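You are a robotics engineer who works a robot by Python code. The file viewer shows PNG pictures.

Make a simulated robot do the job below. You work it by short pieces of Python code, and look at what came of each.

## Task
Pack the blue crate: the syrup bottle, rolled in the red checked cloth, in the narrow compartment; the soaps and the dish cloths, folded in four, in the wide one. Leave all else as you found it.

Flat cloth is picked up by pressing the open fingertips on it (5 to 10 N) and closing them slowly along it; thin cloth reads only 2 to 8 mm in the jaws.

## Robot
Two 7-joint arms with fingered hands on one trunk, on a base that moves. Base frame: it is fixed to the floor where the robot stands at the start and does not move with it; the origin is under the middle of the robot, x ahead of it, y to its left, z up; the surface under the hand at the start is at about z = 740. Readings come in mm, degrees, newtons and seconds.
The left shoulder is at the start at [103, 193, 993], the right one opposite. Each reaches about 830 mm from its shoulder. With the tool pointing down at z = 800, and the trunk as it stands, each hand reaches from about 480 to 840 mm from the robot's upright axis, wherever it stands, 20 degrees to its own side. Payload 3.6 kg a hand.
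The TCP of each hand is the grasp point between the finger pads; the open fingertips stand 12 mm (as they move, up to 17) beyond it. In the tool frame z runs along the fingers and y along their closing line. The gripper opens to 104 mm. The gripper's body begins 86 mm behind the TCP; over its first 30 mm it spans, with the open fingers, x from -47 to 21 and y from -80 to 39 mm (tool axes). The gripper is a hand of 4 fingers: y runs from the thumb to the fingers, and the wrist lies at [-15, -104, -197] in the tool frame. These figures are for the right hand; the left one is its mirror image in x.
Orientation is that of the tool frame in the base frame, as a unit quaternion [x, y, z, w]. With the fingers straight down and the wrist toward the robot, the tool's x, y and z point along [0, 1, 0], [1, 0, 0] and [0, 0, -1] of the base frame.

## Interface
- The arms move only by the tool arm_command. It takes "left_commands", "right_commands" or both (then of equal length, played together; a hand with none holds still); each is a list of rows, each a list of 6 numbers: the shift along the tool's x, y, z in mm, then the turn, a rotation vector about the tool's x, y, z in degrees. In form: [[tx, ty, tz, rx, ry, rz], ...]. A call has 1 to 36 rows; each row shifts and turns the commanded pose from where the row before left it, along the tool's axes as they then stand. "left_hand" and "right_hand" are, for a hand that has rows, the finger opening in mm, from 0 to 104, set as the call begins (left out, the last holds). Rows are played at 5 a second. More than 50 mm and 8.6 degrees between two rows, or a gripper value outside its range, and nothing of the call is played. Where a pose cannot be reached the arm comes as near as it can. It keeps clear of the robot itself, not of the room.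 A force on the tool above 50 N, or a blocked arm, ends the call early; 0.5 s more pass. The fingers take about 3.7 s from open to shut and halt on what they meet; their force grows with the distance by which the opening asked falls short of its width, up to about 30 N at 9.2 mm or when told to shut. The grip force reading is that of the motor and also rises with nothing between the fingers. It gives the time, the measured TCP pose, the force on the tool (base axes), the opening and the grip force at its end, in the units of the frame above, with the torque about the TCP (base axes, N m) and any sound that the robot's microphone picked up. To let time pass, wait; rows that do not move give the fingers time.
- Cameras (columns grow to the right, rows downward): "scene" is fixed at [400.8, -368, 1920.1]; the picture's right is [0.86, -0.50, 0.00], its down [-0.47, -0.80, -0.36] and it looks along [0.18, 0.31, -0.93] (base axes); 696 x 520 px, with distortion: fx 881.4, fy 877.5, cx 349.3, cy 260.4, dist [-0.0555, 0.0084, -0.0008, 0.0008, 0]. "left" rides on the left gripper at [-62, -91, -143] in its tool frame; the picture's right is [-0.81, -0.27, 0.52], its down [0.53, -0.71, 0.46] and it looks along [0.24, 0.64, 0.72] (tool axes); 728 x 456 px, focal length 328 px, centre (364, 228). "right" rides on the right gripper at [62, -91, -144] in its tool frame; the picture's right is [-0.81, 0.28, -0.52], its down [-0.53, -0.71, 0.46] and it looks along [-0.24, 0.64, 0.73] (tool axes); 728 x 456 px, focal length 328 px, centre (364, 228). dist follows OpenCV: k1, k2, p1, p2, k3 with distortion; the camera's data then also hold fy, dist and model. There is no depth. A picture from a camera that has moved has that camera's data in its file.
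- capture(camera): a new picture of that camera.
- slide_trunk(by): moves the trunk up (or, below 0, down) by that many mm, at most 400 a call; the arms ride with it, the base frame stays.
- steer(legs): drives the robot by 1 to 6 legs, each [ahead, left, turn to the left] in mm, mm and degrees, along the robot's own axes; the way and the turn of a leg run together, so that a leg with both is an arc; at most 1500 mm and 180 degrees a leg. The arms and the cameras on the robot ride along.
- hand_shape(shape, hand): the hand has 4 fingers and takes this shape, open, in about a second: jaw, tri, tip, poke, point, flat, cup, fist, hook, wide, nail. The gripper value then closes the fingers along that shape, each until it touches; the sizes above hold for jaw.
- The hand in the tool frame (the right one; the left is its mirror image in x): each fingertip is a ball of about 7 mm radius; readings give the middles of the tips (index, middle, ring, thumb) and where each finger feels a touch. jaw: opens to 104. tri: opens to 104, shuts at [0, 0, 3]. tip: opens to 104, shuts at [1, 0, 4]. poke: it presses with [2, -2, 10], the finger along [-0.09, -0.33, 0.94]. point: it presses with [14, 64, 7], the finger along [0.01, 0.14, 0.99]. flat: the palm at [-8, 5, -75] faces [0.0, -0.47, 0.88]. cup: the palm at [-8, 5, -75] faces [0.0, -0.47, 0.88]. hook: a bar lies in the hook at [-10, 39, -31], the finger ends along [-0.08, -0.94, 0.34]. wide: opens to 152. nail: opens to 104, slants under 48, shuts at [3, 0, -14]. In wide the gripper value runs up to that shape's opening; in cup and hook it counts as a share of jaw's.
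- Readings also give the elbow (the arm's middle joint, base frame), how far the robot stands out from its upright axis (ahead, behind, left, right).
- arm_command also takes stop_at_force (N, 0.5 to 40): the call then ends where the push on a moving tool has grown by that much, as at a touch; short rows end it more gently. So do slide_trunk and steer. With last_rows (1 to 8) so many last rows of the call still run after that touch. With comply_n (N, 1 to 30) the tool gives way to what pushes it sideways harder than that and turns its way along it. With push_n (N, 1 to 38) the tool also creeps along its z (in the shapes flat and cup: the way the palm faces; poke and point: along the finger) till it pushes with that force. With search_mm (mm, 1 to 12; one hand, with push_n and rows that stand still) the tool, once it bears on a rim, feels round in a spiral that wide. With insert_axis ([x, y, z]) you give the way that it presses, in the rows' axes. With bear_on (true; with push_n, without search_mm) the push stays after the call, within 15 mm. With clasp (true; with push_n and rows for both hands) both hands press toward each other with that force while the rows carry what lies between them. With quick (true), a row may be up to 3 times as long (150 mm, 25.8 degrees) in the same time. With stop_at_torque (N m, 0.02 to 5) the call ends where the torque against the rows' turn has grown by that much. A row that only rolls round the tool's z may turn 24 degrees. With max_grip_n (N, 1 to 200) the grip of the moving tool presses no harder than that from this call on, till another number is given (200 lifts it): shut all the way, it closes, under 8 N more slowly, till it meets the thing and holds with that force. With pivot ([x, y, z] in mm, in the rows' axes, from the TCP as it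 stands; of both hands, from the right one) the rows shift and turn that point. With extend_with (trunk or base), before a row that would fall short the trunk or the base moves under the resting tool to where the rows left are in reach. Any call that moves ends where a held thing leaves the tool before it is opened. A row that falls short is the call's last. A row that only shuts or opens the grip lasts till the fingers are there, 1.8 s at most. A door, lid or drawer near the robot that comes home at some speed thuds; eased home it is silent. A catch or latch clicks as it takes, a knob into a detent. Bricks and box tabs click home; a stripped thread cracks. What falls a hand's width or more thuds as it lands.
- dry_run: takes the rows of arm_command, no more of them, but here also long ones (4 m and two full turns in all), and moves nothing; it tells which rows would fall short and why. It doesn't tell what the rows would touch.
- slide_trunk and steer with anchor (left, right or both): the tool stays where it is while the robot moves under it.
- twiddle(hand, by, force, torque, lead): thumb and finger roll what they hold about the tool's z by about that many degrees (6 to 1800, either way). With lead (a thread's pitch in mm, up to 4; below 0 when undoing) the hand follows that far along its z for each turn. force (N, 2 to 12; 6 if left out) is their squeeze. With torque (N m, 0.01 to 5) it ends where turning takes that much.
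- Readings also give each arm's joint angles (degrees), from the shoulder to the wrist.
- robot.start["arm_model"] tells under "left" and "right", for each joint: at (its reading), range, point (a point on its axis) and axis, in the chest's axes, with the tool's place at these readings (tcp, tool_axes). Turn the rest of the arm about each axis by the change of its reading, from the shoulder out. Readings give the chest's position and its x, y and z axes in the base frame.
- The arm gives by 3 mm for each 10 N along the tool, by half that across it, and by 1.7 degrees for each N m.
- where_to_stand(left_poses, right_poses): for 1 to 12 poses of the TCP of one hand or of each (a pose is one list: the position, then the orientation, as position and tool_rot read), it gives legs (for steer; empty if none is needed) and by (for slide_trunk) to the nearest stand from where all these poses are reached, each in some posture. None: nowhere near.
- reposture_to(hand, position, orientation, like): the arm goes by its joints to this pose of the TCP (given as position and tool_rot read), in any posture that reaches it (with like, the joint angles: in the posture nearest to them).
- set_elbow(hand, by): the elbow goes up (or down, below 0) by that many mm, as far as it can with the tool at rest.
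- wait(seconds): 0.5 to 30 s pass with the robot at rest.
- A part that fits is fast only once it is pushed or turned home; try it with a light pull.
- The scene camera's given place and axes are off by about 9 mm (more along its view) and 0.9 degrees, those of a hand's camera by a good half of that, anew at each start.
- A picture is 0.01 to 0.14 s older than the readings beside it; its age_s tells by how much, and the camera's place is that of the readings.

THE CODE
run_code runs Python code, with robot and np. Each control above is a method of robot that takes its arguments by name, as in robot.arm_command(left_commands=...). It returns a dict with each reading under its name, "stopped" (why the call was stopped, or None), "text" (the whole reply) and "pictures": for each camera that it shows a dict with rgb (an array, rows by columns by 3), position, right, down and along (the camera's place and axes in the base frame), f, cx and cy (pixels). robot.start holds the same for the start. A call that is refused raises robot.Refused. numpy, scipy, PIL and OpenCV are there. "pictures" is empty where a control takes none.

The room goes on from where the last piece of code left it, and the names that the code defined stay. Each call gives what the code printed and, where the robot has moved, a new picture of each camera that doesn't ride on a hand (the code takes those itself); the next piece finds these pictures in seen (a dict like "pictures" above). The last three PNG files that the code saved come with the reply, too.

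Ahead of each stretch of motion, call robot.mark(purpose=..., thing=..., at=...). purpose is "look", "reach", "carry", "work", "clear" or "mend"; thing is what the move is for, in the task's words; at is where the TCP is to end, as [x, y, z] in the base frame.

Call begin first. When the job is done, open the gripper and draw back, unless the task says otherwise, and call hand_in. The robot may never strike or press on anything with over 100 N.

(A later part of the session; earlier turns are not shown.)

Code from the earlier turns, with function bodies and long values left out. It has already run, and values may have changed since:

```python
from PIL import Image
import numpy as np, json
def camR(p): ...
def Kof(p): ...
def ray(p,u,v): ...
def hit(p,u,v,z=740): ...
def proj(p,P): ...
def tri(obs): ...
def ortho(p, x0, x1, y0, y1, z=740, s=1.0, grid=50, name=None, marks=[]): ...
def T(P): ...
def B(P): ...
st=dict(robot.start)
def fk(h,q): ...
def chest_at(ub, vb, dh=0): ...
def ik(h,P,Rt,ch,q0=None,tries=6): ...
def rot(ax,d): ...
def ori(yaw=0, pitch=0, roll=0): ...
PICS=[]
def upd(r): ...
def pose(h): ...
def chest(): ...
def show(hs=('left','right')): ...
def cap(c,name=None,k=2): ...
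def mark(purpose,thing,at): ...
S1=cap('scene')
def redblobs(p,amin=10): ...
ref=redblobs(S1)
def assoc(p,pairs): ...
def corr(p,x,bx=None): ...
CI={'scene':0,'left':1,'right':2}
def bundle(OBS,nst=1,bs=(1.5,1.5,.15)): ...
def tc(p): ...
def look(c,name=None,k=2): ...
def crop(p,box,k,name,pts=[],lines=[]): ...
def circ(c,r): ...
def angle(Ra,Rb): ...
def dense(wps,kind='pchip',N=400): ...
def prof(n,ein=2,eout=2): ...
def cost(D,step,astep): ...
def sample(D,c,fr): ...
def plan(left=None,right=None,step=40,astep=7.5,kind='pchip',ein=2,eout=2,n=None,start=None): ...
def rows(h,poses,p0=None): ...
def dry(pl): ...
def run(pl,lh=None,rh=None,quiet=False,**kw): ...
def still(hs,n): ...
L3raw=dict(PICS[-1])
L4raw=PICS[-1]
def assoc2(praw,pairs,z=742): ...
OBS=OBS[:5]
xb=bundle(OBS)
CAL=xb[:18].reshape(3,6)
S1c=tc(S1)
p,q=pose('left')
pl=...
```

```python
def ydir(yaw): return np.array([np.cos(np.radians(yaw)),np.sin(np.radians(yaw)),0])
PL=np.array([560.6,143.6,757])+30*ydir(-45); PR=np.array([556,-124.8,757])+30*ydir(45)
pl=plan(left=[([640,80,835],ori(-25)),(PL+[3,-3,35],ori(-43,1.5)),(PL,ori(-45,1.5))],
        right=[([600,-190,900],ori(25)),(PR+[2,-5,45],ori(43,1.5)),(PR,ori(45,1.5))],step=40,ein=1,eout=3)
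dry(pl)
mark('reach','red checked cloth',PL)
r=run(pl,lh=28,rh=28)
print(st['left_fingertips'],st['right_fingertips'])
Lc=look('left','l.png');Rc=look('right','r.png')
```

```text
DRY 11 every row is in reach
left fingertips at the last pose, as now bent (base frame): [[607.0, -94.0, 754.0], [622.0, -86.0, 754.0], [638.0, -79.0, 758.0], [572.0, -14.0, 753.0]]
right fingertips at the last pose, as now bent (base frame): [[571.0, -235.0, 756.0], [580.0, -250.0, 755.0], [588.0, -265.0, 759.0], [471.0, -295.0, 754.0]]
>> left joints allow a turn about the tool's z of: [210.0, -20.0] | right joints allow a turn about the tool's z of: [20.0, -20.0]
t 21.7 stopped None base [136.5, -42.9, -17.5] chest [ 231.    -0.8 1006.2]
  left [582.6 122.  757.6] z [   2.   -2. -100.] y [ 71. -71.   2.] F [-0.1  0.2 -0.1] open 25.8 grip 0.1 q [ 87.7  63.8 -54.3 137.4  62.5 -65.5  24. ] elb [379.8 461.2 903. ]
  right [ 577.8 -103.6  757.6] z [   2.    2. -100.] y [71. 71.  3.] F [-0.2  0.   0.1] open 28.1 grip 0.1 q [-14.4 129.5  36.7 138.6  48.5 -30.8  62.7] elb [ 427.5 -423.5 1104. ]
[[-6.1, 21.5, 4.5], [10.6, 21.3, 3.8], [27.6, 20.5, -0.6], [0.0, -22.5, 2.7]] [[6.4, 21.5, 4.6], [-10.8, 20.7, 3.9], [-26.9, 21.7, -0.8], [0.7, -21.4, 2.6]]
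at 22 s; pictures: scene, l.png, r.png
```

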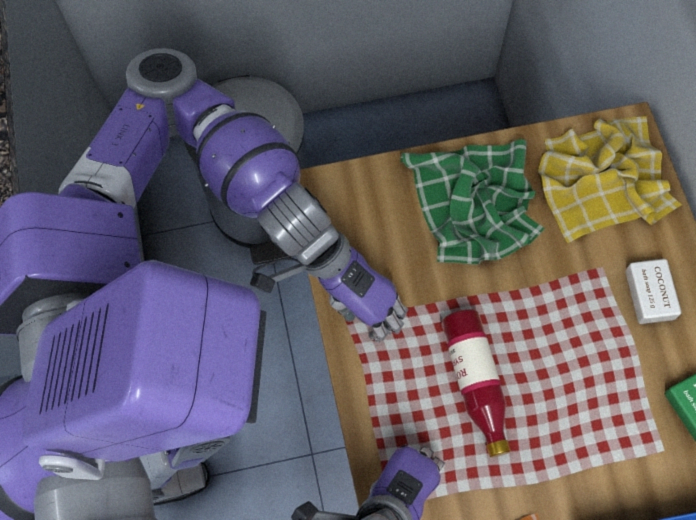

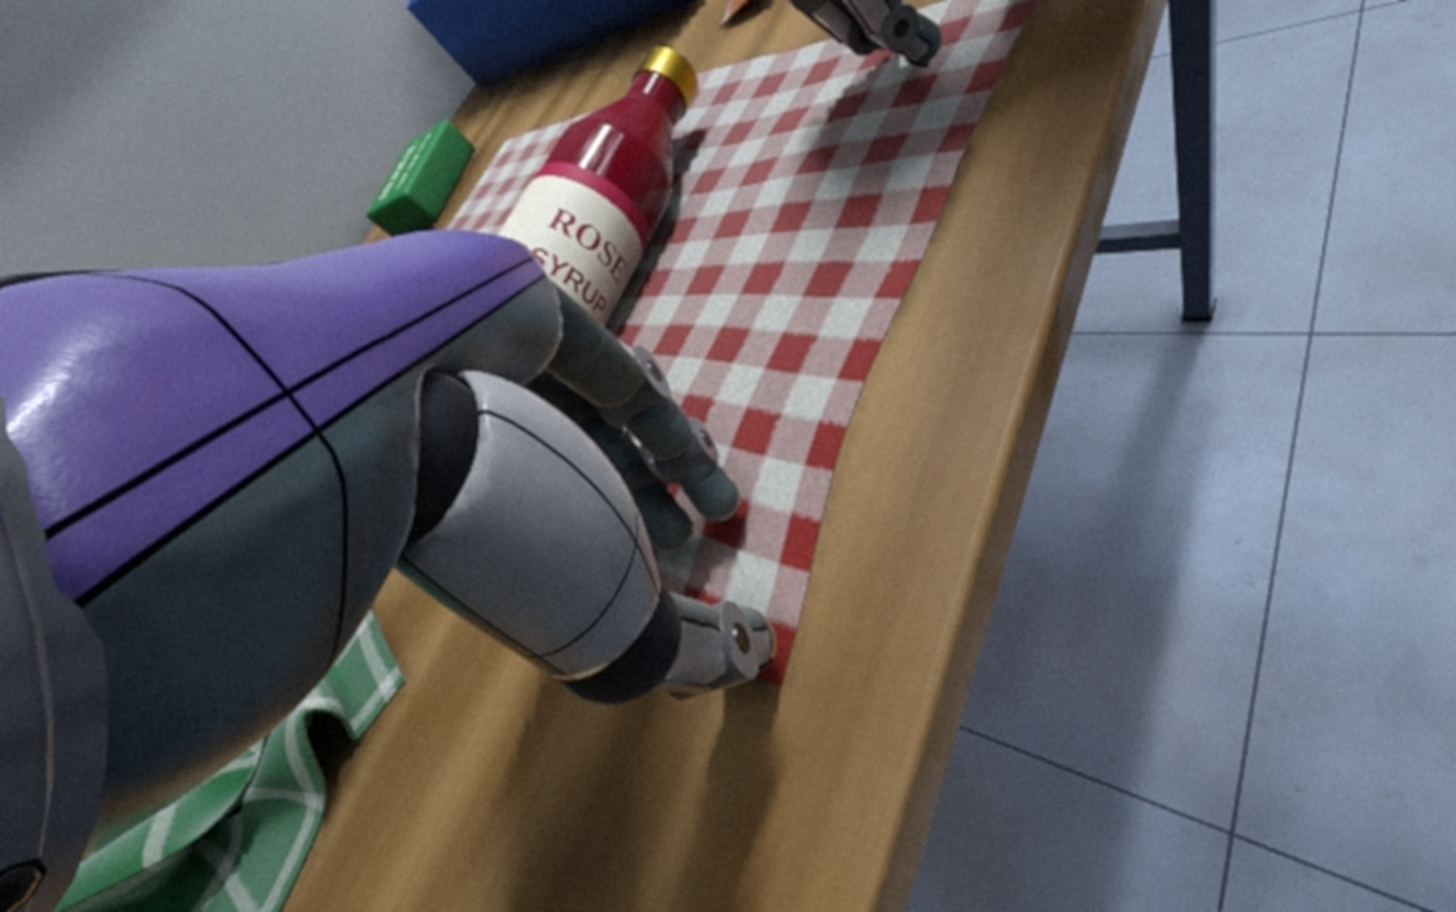

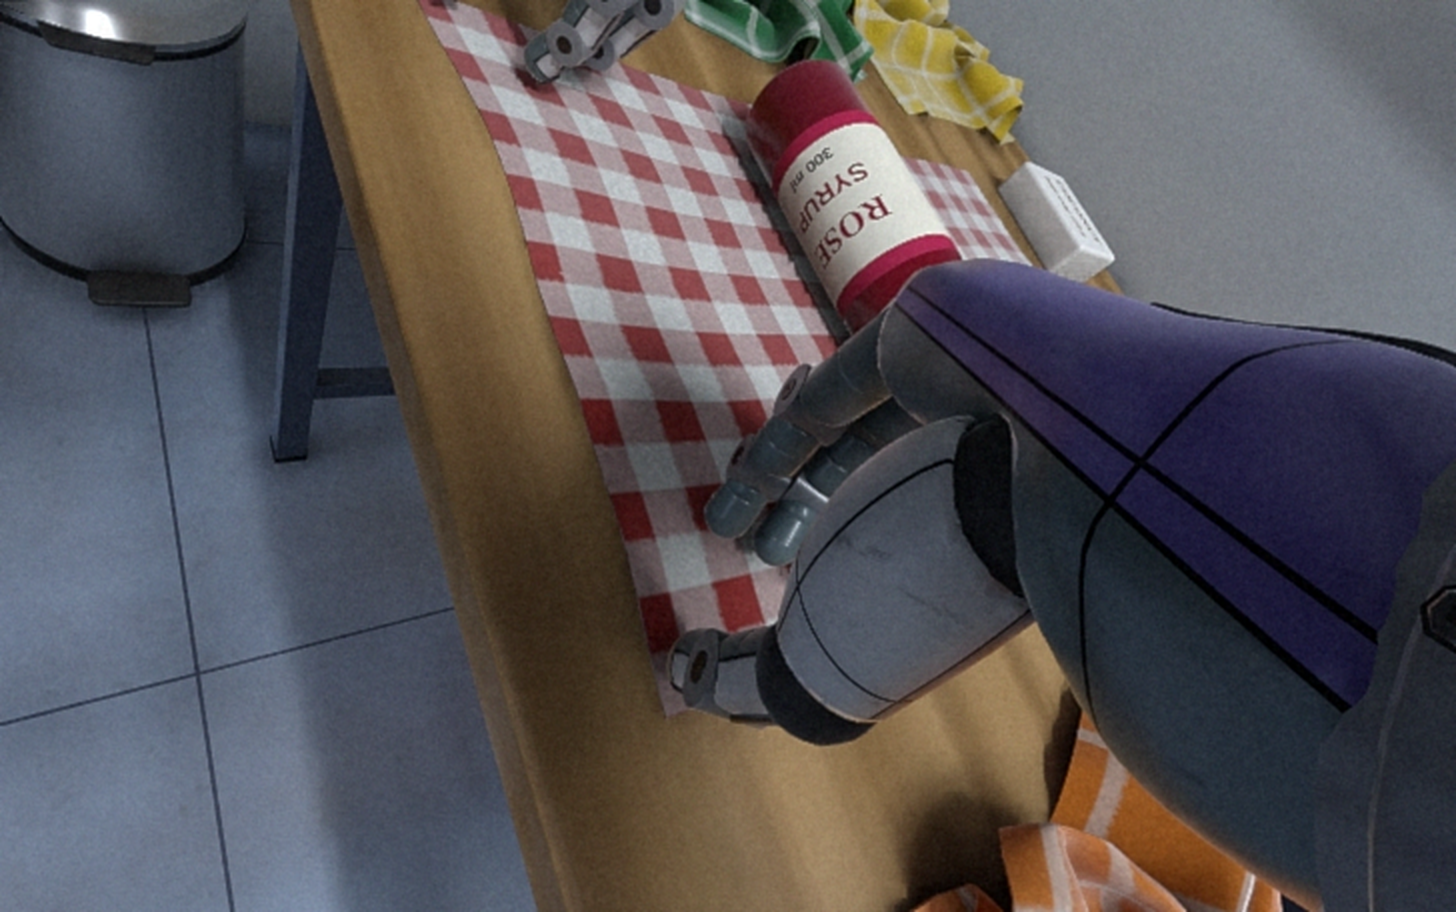

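```python
mark('work','red checked cloth',PL-[0,0,6])
r=run(still(['left','right'],5),push_n=6)
print(st['left_fingertips'],st['right_fingertips'])
```

```text
>> left_mean force: [-0.16, 0.32, 3.68] | left_touch: [-, -, -, [-3.7, -25.3, 11.5]] | right_mean force: [-0.45, -0.15, 3.29] | right_touch: [-, -, -, [3.1, -25.5, 12.2]] | left joints allow a turn about the tool's z of: [210.0, -30.0] | right joints allow a turn about the tool's z of: [20.0, -20.0]
t 23.0 stopped None base [136.4, -42.9, -17.5] chest [ 230.2   -0.9 1006.4]
  left [582.5 122.2 753. ] z [   2.   -2. -100.] y [ 71. -71.   2.] F [-0.5  0.5  6.9] open 26.0 grip 0.1 q [ 87.1  63.6 -54.6 137.2  61.7 -65.1  23.8] elb [379.1 459.9 901. ]
  right [ 577.6 -102.7  752.7] z [   2.    2. -100.] y [71. 71.  3.] F [-0.7 -0.8  7.8] open 28.9 grip 0.1 q [-15.9 129.6  37.2 138.3  47.1 -31.2  63.5] elb [ 431.6 -423.3 1100. ]
[[-6.1, 21.5, 4.5], [10.6, 21.3, 3.8], [27.6, 20.5, -0.6], [0.0, -22.5, 2.7]] [[6.4, 21.5, 4.6], [-10.8, 20.7, 3.9], [-26.9, 21.7, -0.8], [0.7, -21.4, 2.6]]
at 23 s; pictures: scene
```

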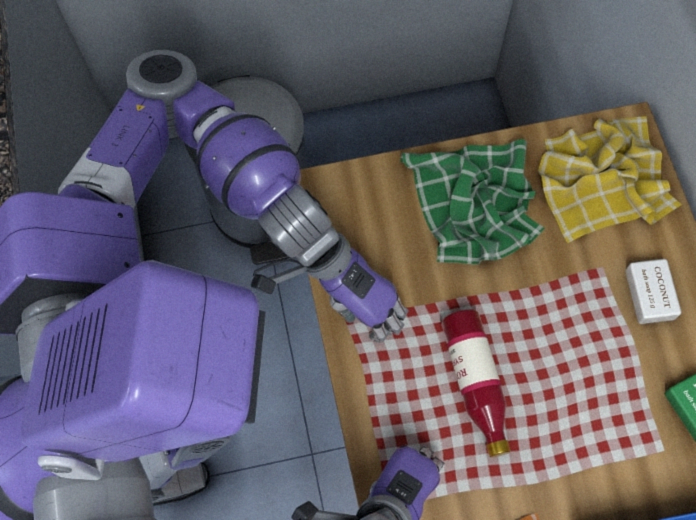

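```python
rw=[[0,2,0,1.0,0,0],[0,2.8,0,1.0,0,0],[0,2.8,0,0,0,0],[0,2.8,0,0,0,0],[0,2.4,0,0,0,0],[0,0,0,0,0,0],[0,0,0,0,0,0],[0,0,0,0,0,0]]
# check sign: a turn about tool x that takes the lean out
p,q=pose('left'); print((q@rot([1,0,0],2))[:,2]*100)
r=upd(robot.arm_command(left_commands=rw,right_commands=rw,left_hand=0,right_hand=0,push_n=6)); show()
print(st.get('left_touch'),st.get('right_touch'),st['left_fingertips'],st['right_fingertips'])
Lc=look('left');Rc=look('right')
Image.fromarray(np.hstack([crop(Lc,(260,180,460,400),4,None),crop(Rc,(270,180,470,400),4,None)])).save('a.png')
```

```text
[  -0.8    0.9 -100. ]
t 25.1 stopped None base [136.5, -43.0, -17.5] chest [ 230.7   -0.8 1006.2]
  left [591.7 112.7 751.8] z [  -1.    1. -100.] y [ 71. -71.  -1.] F [-0.1 -0.4  2.2] open 0.0 grip 30.0 q [ 89.3  59.2 -55.6 134.5  61.9 -69.3  24. ] elb [398.7 447.1 893. ]
  right [587.5 -93.3 752. ] z [   0.   -0. -100.] y [71. 71.  0.] F [0.3 0.1 5. ] open 0.0 grip 29.5 q [-16.3 134.   38.3 135.5  50.2 -30.6  63.8] elb [ 446.3 -406.3 1108. ]
[None, None, None, [-3.7, -25.3, 11.5]] [None, None, None, [3.1, -25.5, 12.2]] [[-7.0, 0.9, 3.4], [11.8, -2.3, 3.5], [28.6, -0.2, -0.7], [1.8, 0.2, 1.4]] [[5.9, 3.4, 3.6], [-11.2, 2.8, 4.0], [-27.8, -1.8, 1.8], [-2.5, -4.8, 2.2]]
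at 25 s; pictures: scene, a.png
```

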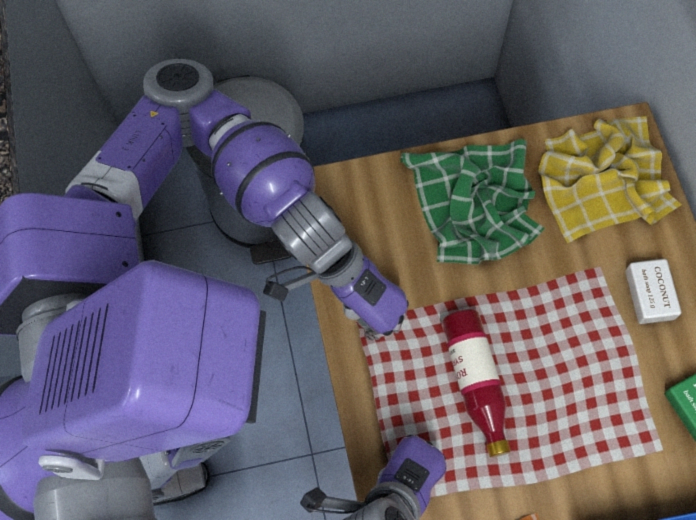

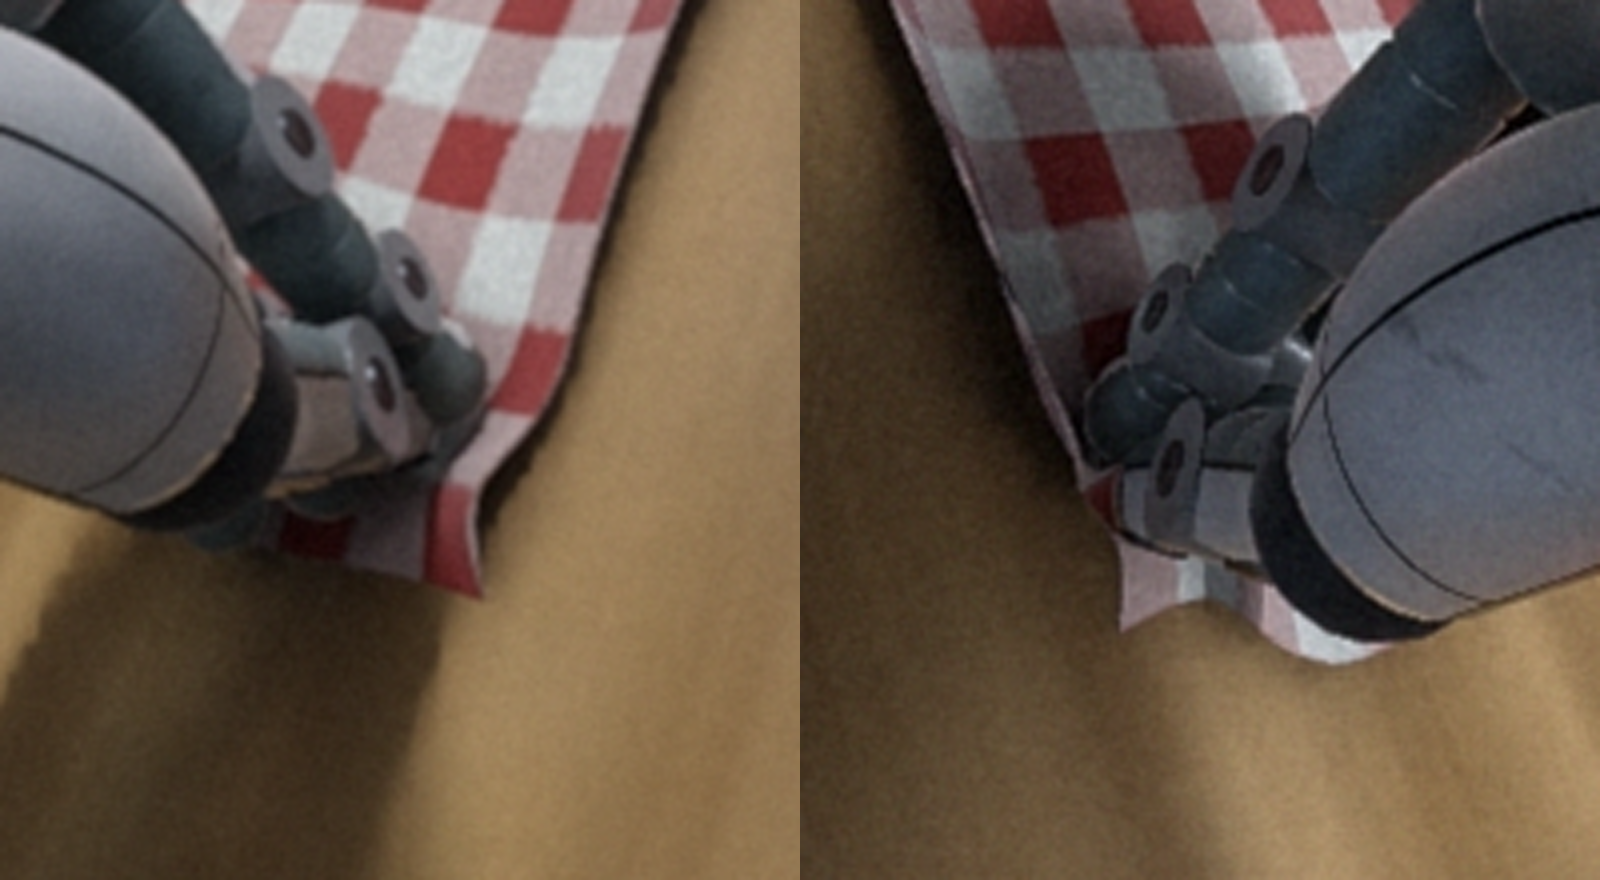

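```python
pL,qL=pose('left');pR,qR=pose('right')
pl=plan(left=[(pL+[4,0,25],qL)],right=[(pR+[4,0,25],qR)],step=12,ein=1,eout=0)
r=run(pl)
Lc=look('left');Rc=look('right')
Image.fromarray(np.hstack([crop(Lc,(260,0,560,400),3,None),crop(Rc,(170,0,470,400),3,None)])).save('a.png')
```

```text
>> left joints allow a turn about the tool's z of: [210.0, -120.0] | right joints allow a turn about the tool's z of: [70.0, -10.0]
t 28.4 stopped None base [136.4, -42.9, -17.5] chest [ 231.    -0.9 1006.2]
  left [595.3 113.3 776. ] z [  -1.    1. -100.] y [ 71. -71.  -1.] F [ 0.2 -0.3  0. ] open 0.0 grip 3.7 q [ 92.6  58.6 -53.6 134.3  66.  -72.3  24. ] elb [406.6 445.3 901. ]
  right [591.5 -94.1 775.2] z [  -0.   -0. -100.] y [71. 71. -0.] F [-0.2  0.1  0.1] open 0.0 grip 30.0 q [ -9.9 135.4  36.2 135.2  58.2 -28.   60. ] elb [ 436.3 -401.  1133. ]
at 29 s; pictures: scene, a.png
```

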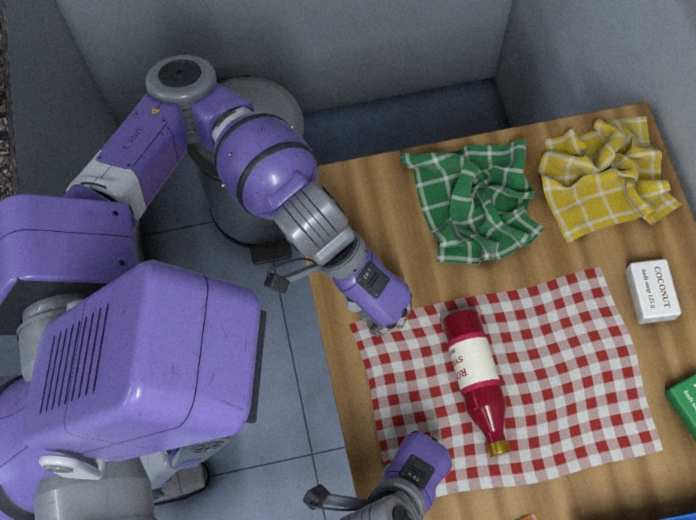

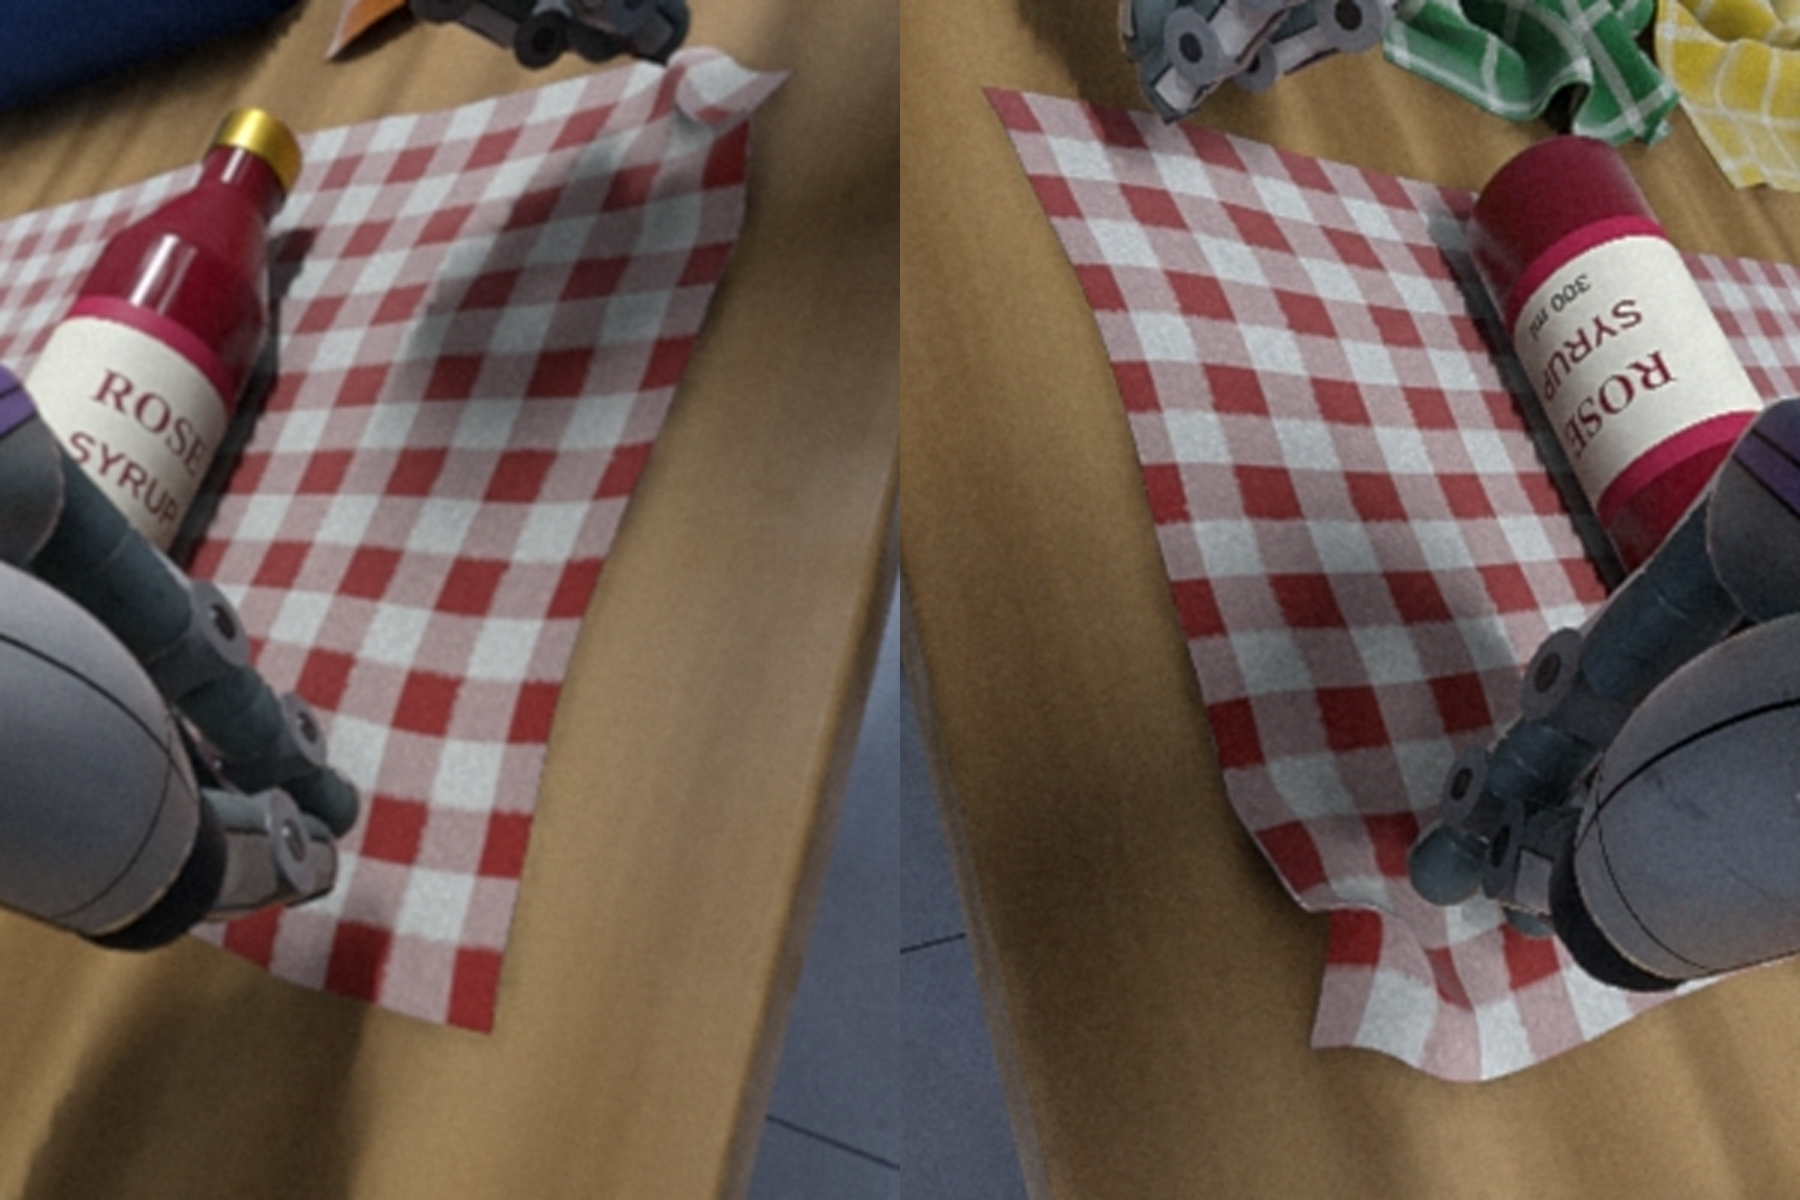

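```python
a=ortho(Lc,510,760,-180,200,z=741,s=2.5);b=ortho(Rc,510,760,-180,200,z=741,s=2.5)
Image.fromarray(np.vstack([a,b])).save('a.png')
```

```text
at 29 s; pictures: a.png
```

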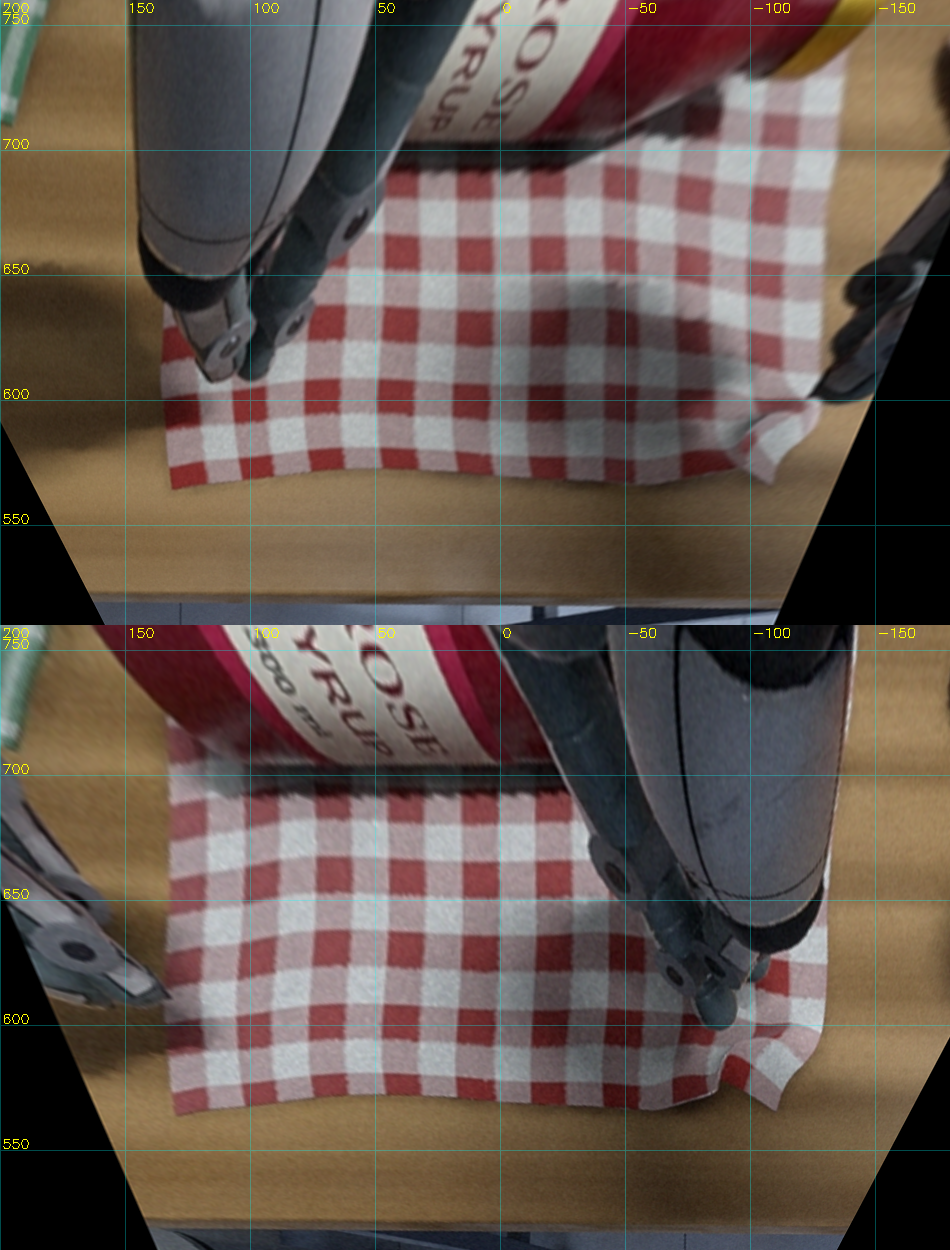

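```python
PL=np.array([565,130,758])+58*ydir(-45); PR=np.array([566,-110,758])+52*ydir(45)
mark('mend','red checked cloth',PL)
pl=plan(left=[(PL+[0,0,12],ori(-45,-0.5)),(PL,ori(-45,-0.5))],right=[(PR+[0,0,12],ori(45,-0.5)),(PR,ori(45,-0.5))],n=9)
r=run(pl,lh=60,rh=60)
r=run(still(['left','right'],6),push_n=9)
print(st['left_fingertips'],st['right_fingertips'])
Lc=look('left');Rc=look('right')
Image.fromarray(np.hstack([crop(Lc,(260,100,500,420),3.5,None),crop(Rc,(230,100,470,420),3.5,None)])).save('a.png')
```

```text
>> left joints allow a turn about the tool's z of: [210.0, -120.0] | right joints allow a turn about the tool's z of: [60.0, -10.0]
t 30.9 stopped None base [136.5, -42.9, -17.5] chest [ 230.9   -0.8 1006.4]
  left [606.3  88.9 758.1] z [  -1.    1. -100.] y [ 71. -71.  -1.] F [ 0.1 -0.2  0.3] open 60.2 grip 0.0 q [ 92.   52.8 -56.5 131.4  60.6 -73.   25.5] elb [425.3 424.9 884. ]
  right [602.6 -73.  757.5] z [  -1.   -1. -100.] y [71. 71. -1.] F [-0.1  0.1  0.1] open 61.6 grip 0.0 q [-20.5 136.7  45.4 131.6  57.3 -33.2  59.4] elb [ 462.1 -393.1 1102. ]
>> left_mean force: [0.26, 0.32, 5.95] | right_mean force: [0.02, 0.1, 6.38] | left joints allow a turn about the tool's z of: [210.0, -120.0] | right joints allow a turn about the tool's z of: [60.0, -10.0]
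t 32.6 stopped None base [136.5, -43.0, -17.5] chest [ 230.1   -0.8 1006.5]
  left [606.7  88.2 751.9] z [   0.   -0. -100.] y [ 71. -71.   0.] F [-0.1  0.8  7.9] open 59.3 grip 0.0 q [ 90.6  53.1 -56.7 131.4  59.  -71.5  25.3] elb [421.9 426.  880. ]
  right [603.  -73.2 751.6] z [  -1.   -1. -100.] y [71. 71. -1.] F [ 0.4 -0.3  9.3] open 60.2 grip 0.1 q [-22.1 136.4  45.7 131.4  54.9 -33.5  60.5] elb [ 464.6 -394.4 1095. ]
[[-6.2, 36.6, 3.9], [10.5, 36.3, 2.9], [28.6, 37.6, 0.1], [-0.1, -38.3, 3.6]] [[4.2, 37.0, 3.4], [-11.3, 37.2, 2.5], [-27.7, 36.1, 0.0], [0.0, -37.9, 3.7]]
at 33 s; pictures: scene, a.png
```

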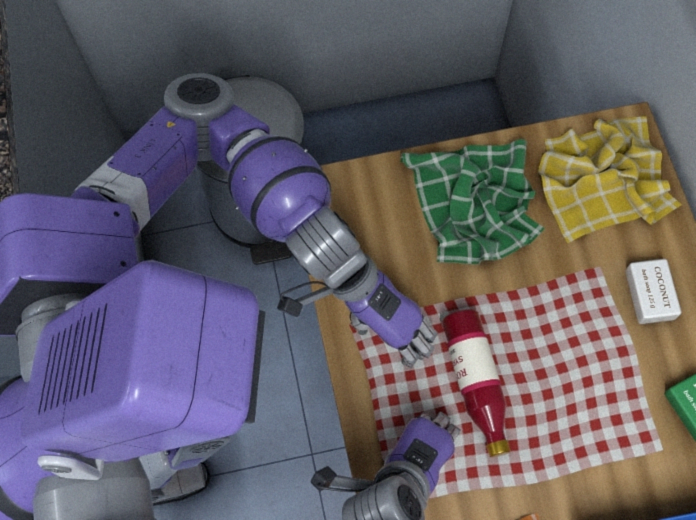

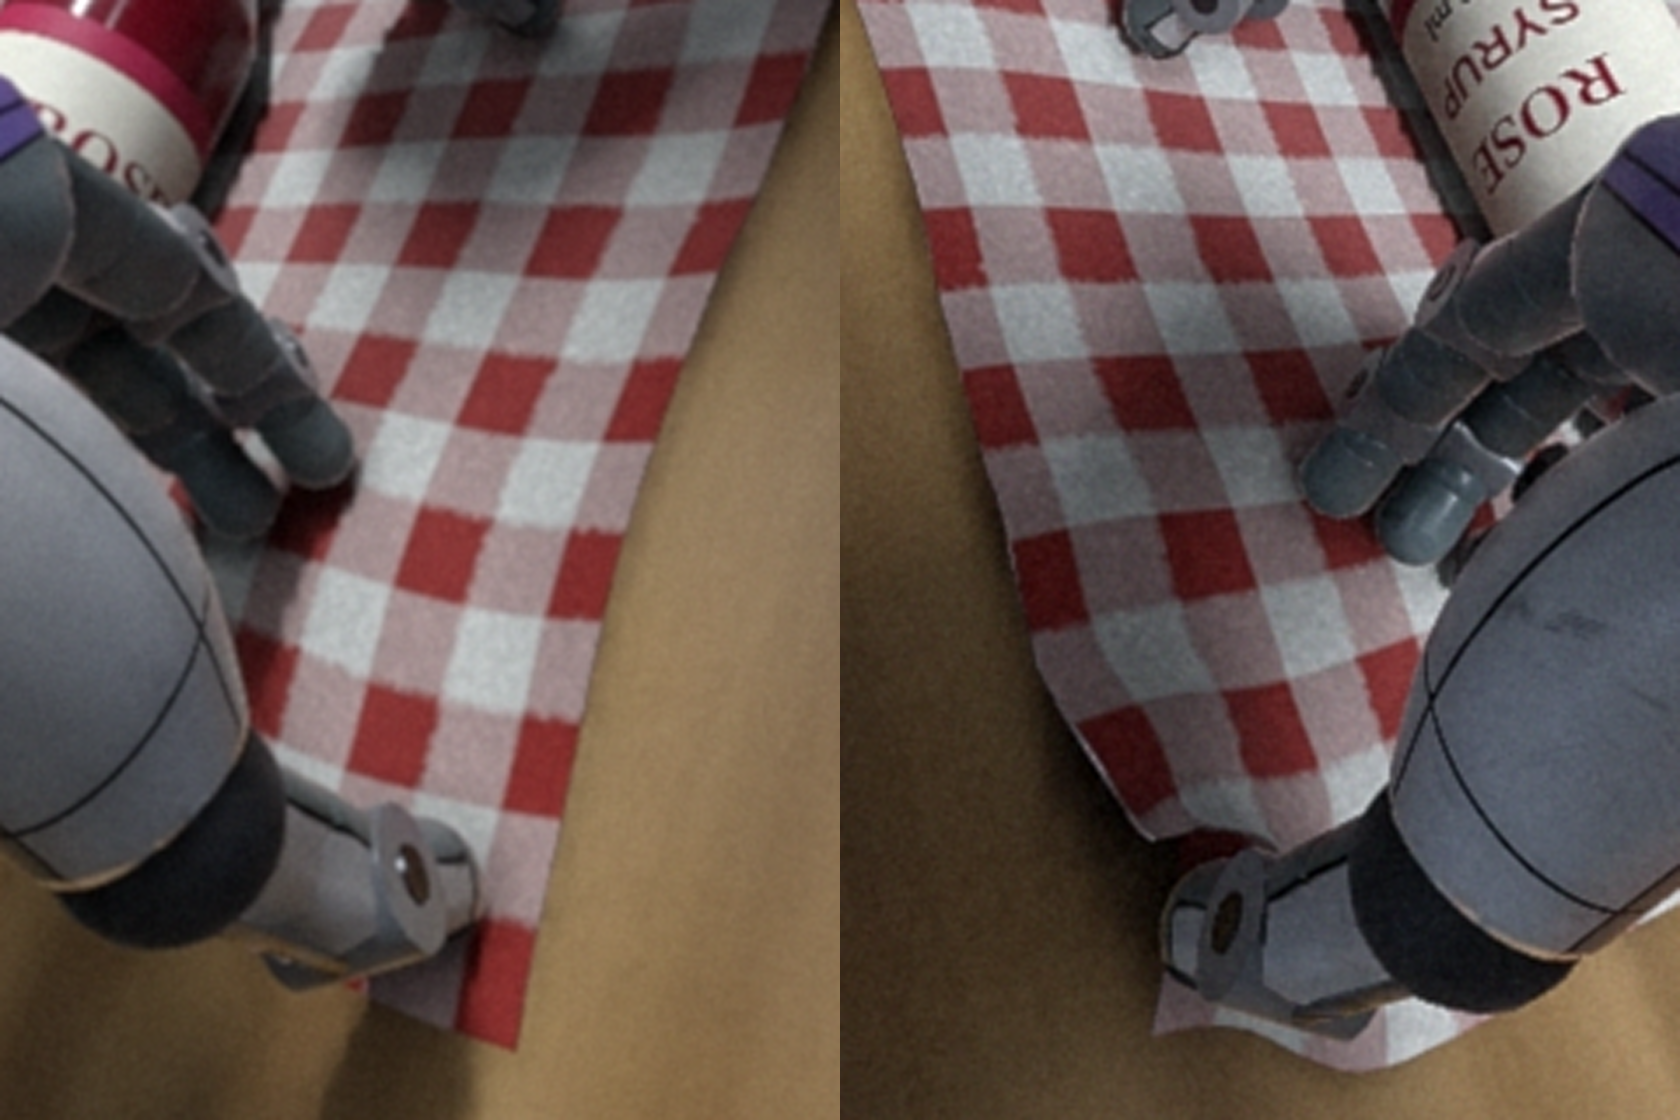

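```python
rw=[[0,2,0,0,0,0]]*6+[[0]*6]*1
r=upd(robot.arm_command(left_commands=rw,right_commands=rw,left_hand=22,right_hand=22,push_n=9)); show()
def tips(): print(st['left_fingertips'],st['right_fingertips'])
def pair(name='a.png',k=3.5):
    global Lc,Rc
    Lc=look('left');Rc=look('right')
    Image.fromarray(np.hstack([crop(Lc,(260,100,500,420),k,None),crop(Rc,(230,100,470,420),k,None)])).save(name)
tips();pair()
```

```text
t 34.5 stopped None base [136.5, -42.9, -17.5] chest [ 230.2   -0.7 1006.6]
  left [614.8  79.8 751.1] z [   0.    0. -100.] y [ 71. -71.   0.] F [ 0.2 -1.5  7.7] open 14.4 grip 3.6 q [ 91.3  50.7 -57.2 129.3  58.6 -72.2  25.1] elb [430.8 417.2 877. ]
  right [611.6 -63.2 751.2] z [  -0.   -0. -100.] y [71. 71. -0.] F [ 1.4  2.3 10.5] open 11.8 grip 1.9 q [-23.1 138.6  46.7 129.3  55.3 -32.9  61.1] elb [ 473.1 -384.5 1096. ]
[[-6.5, 14.8, 3.0], [10.3, 8.4, 1.6], [27.9, 10.4, 0.9], [-2.6, -2.9, -0.4]] [[5.9, 9.9, 3.4], [-10.7, 10.8, 3.0], [-27.7, 7.9, 1.0], [1.2, -9.1, 1.4]]
at 35 s; pictures: scene, a.png
```

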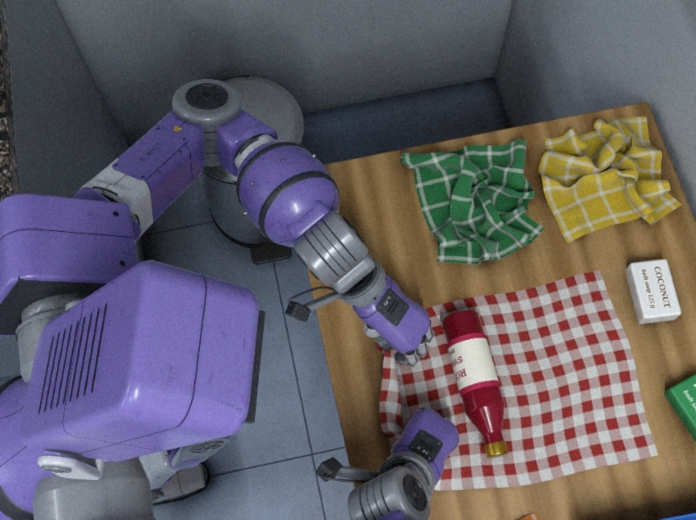

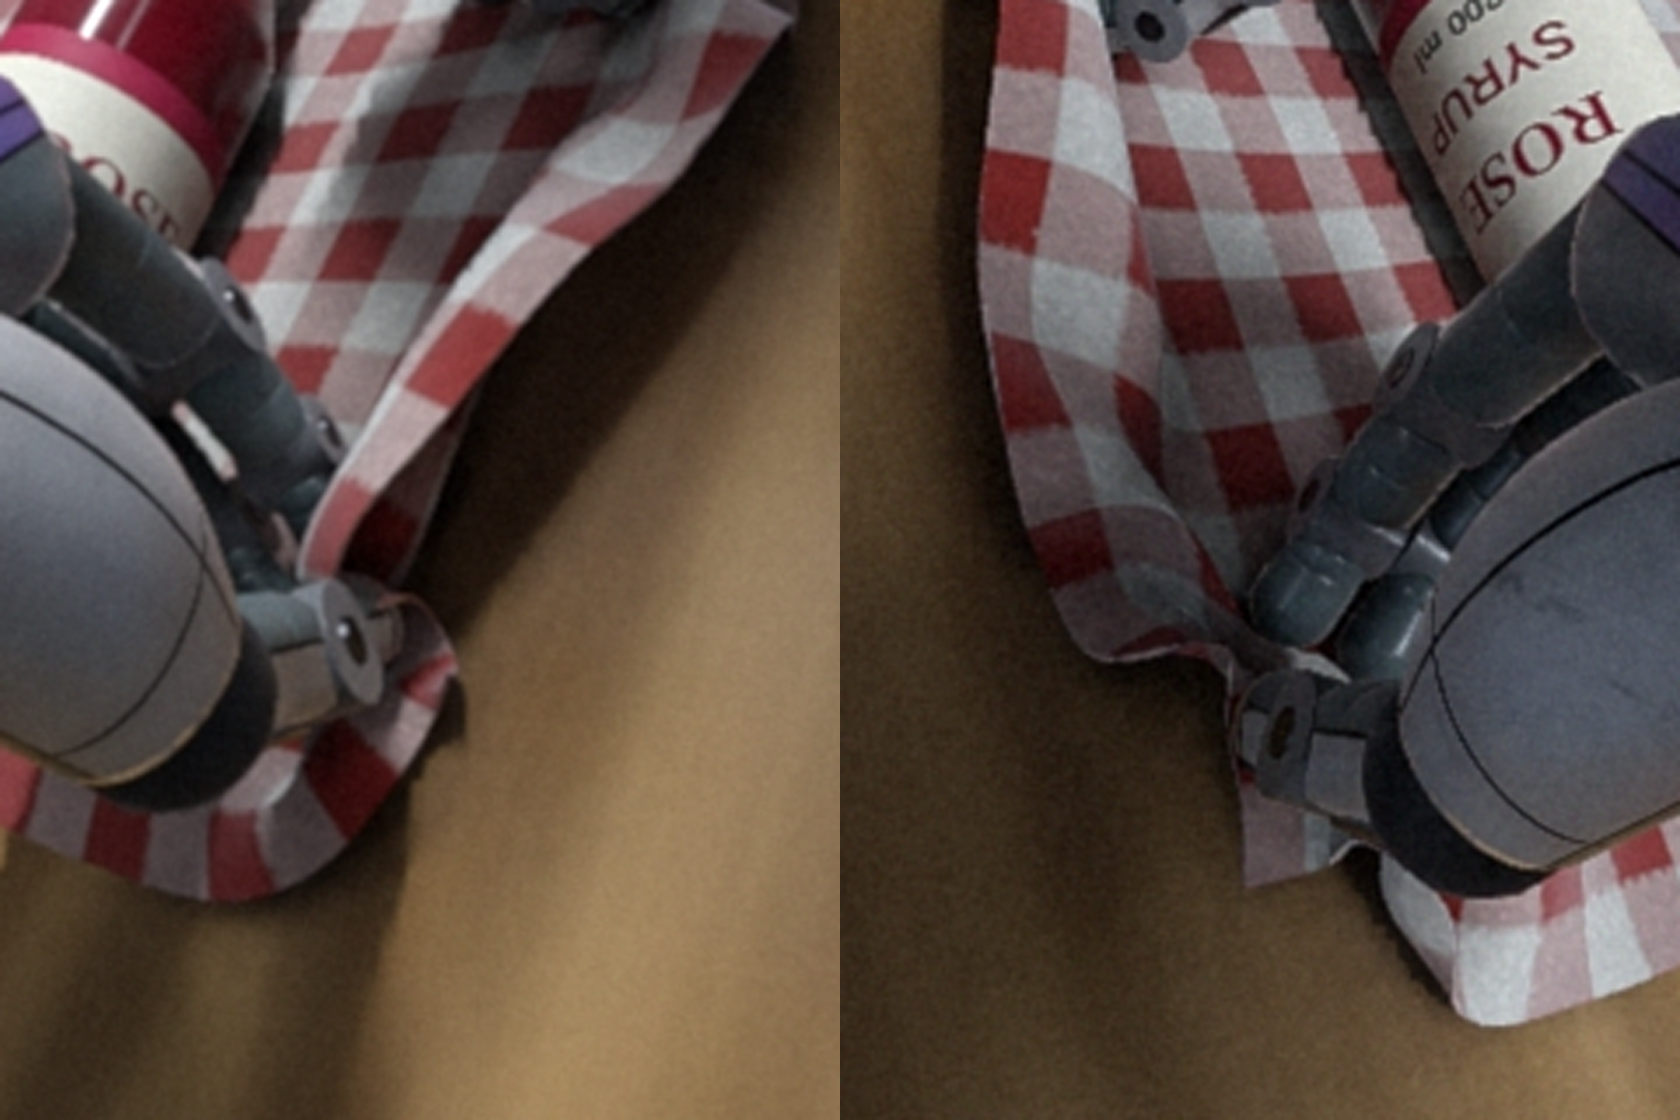

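```python
rw=[[0]*6]*5
r=upd(robot.arm_command(left_commands=rw,right_commands=rw,left_hand=0,right_hand=0)); show();tips()
pL,qL=pose('left');pR,qR=pose('right')
mark('work','red checked cloth',pL+[0,5,40])
pl=plan(left=[(pL+[0,5,40],qL)],right=[(pR+[0,-5,40],qR)],step=12,ein=2,eout=0)
r=run(pl);tips();pair()
```

```text
t 37.0 stopped None base [136.4, -43.0, -17.5] chest [ 229.8   -0.9 1006.5]
  left [613.8  78.9 751.5] z [  -0.   -0. -100.] y [ 70. -71.   0.] F [-1.2 -3.1  9. ] open 4.2 grip 29.8 q [ 91.3  50.7 -57.1 129.4  58.7 -72.1  25.1] elb [430.8 417.2 877. ]
  right [611.6 -63.7 752.1] z [  -0.   -0. -100.] y [71. 71. -0.] F [ 1.4  1.8 11.9] open 0.0 grip 29.9 q [-22.9 138.6  46.7 129.3  55.4 -32.9  61. ] elb [ 472.1 -384.8 1096. ]
[[-3.4, 14.2, 2.8], [10.3, 2.9, 3.1], [27.9, 4.6, 1.0], [-2.7, -0.1, 0.3]] [[7.3, 7.5, 4.2], [-9.8, -0.8, 1.2], [-27.8, 1.0, 0.5], [2.2, -1.0, 0.9]]
>> left joints allow a turn about the tool's z of: [200.0, -130.0] | right joints allow a turn about the tool's z of: [60.0, -10.0]
t 38.6 stopped None base [136.5, -42.9, -17.5] chest [ 230.9   -0.7 1006.9]
  left [615.3  84.9 786.8] z [  -1.    0. -100.] y [ 71. -71.  -1.] F [ 0.2 -2.4 -0.4] open 4.0 grip 30.4 q [ 95.6  50.8 -54.3 130.   64.5 -76.4  25.4] elb [438.8 418.6 893. ]
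  right [611.6 -68.9 786.6] z [  -1.   -1. -100.] y [71. 71. -1.] F [ 0.8  3.2 -0.4] open 0.0 grip 30.0 q [-17.7 136.4  48.4 130.   67.7 -34.3  52. ] elb [ 456.1 -393.9 1114. ]
[[-2.2, 14.4, 3.5], [10.4, 2.1, 2.3], [27.9, 3.6, 1.3], [-3.5, 2.9, -0.4]] [[8.0, 9.5, 4.4], [-7.8, -2.1, 0.7], [-28.3, 0.2, 0.7], [2.3, 1.9, -0.3]]
at 39 s; pictures: scene, a.png
```

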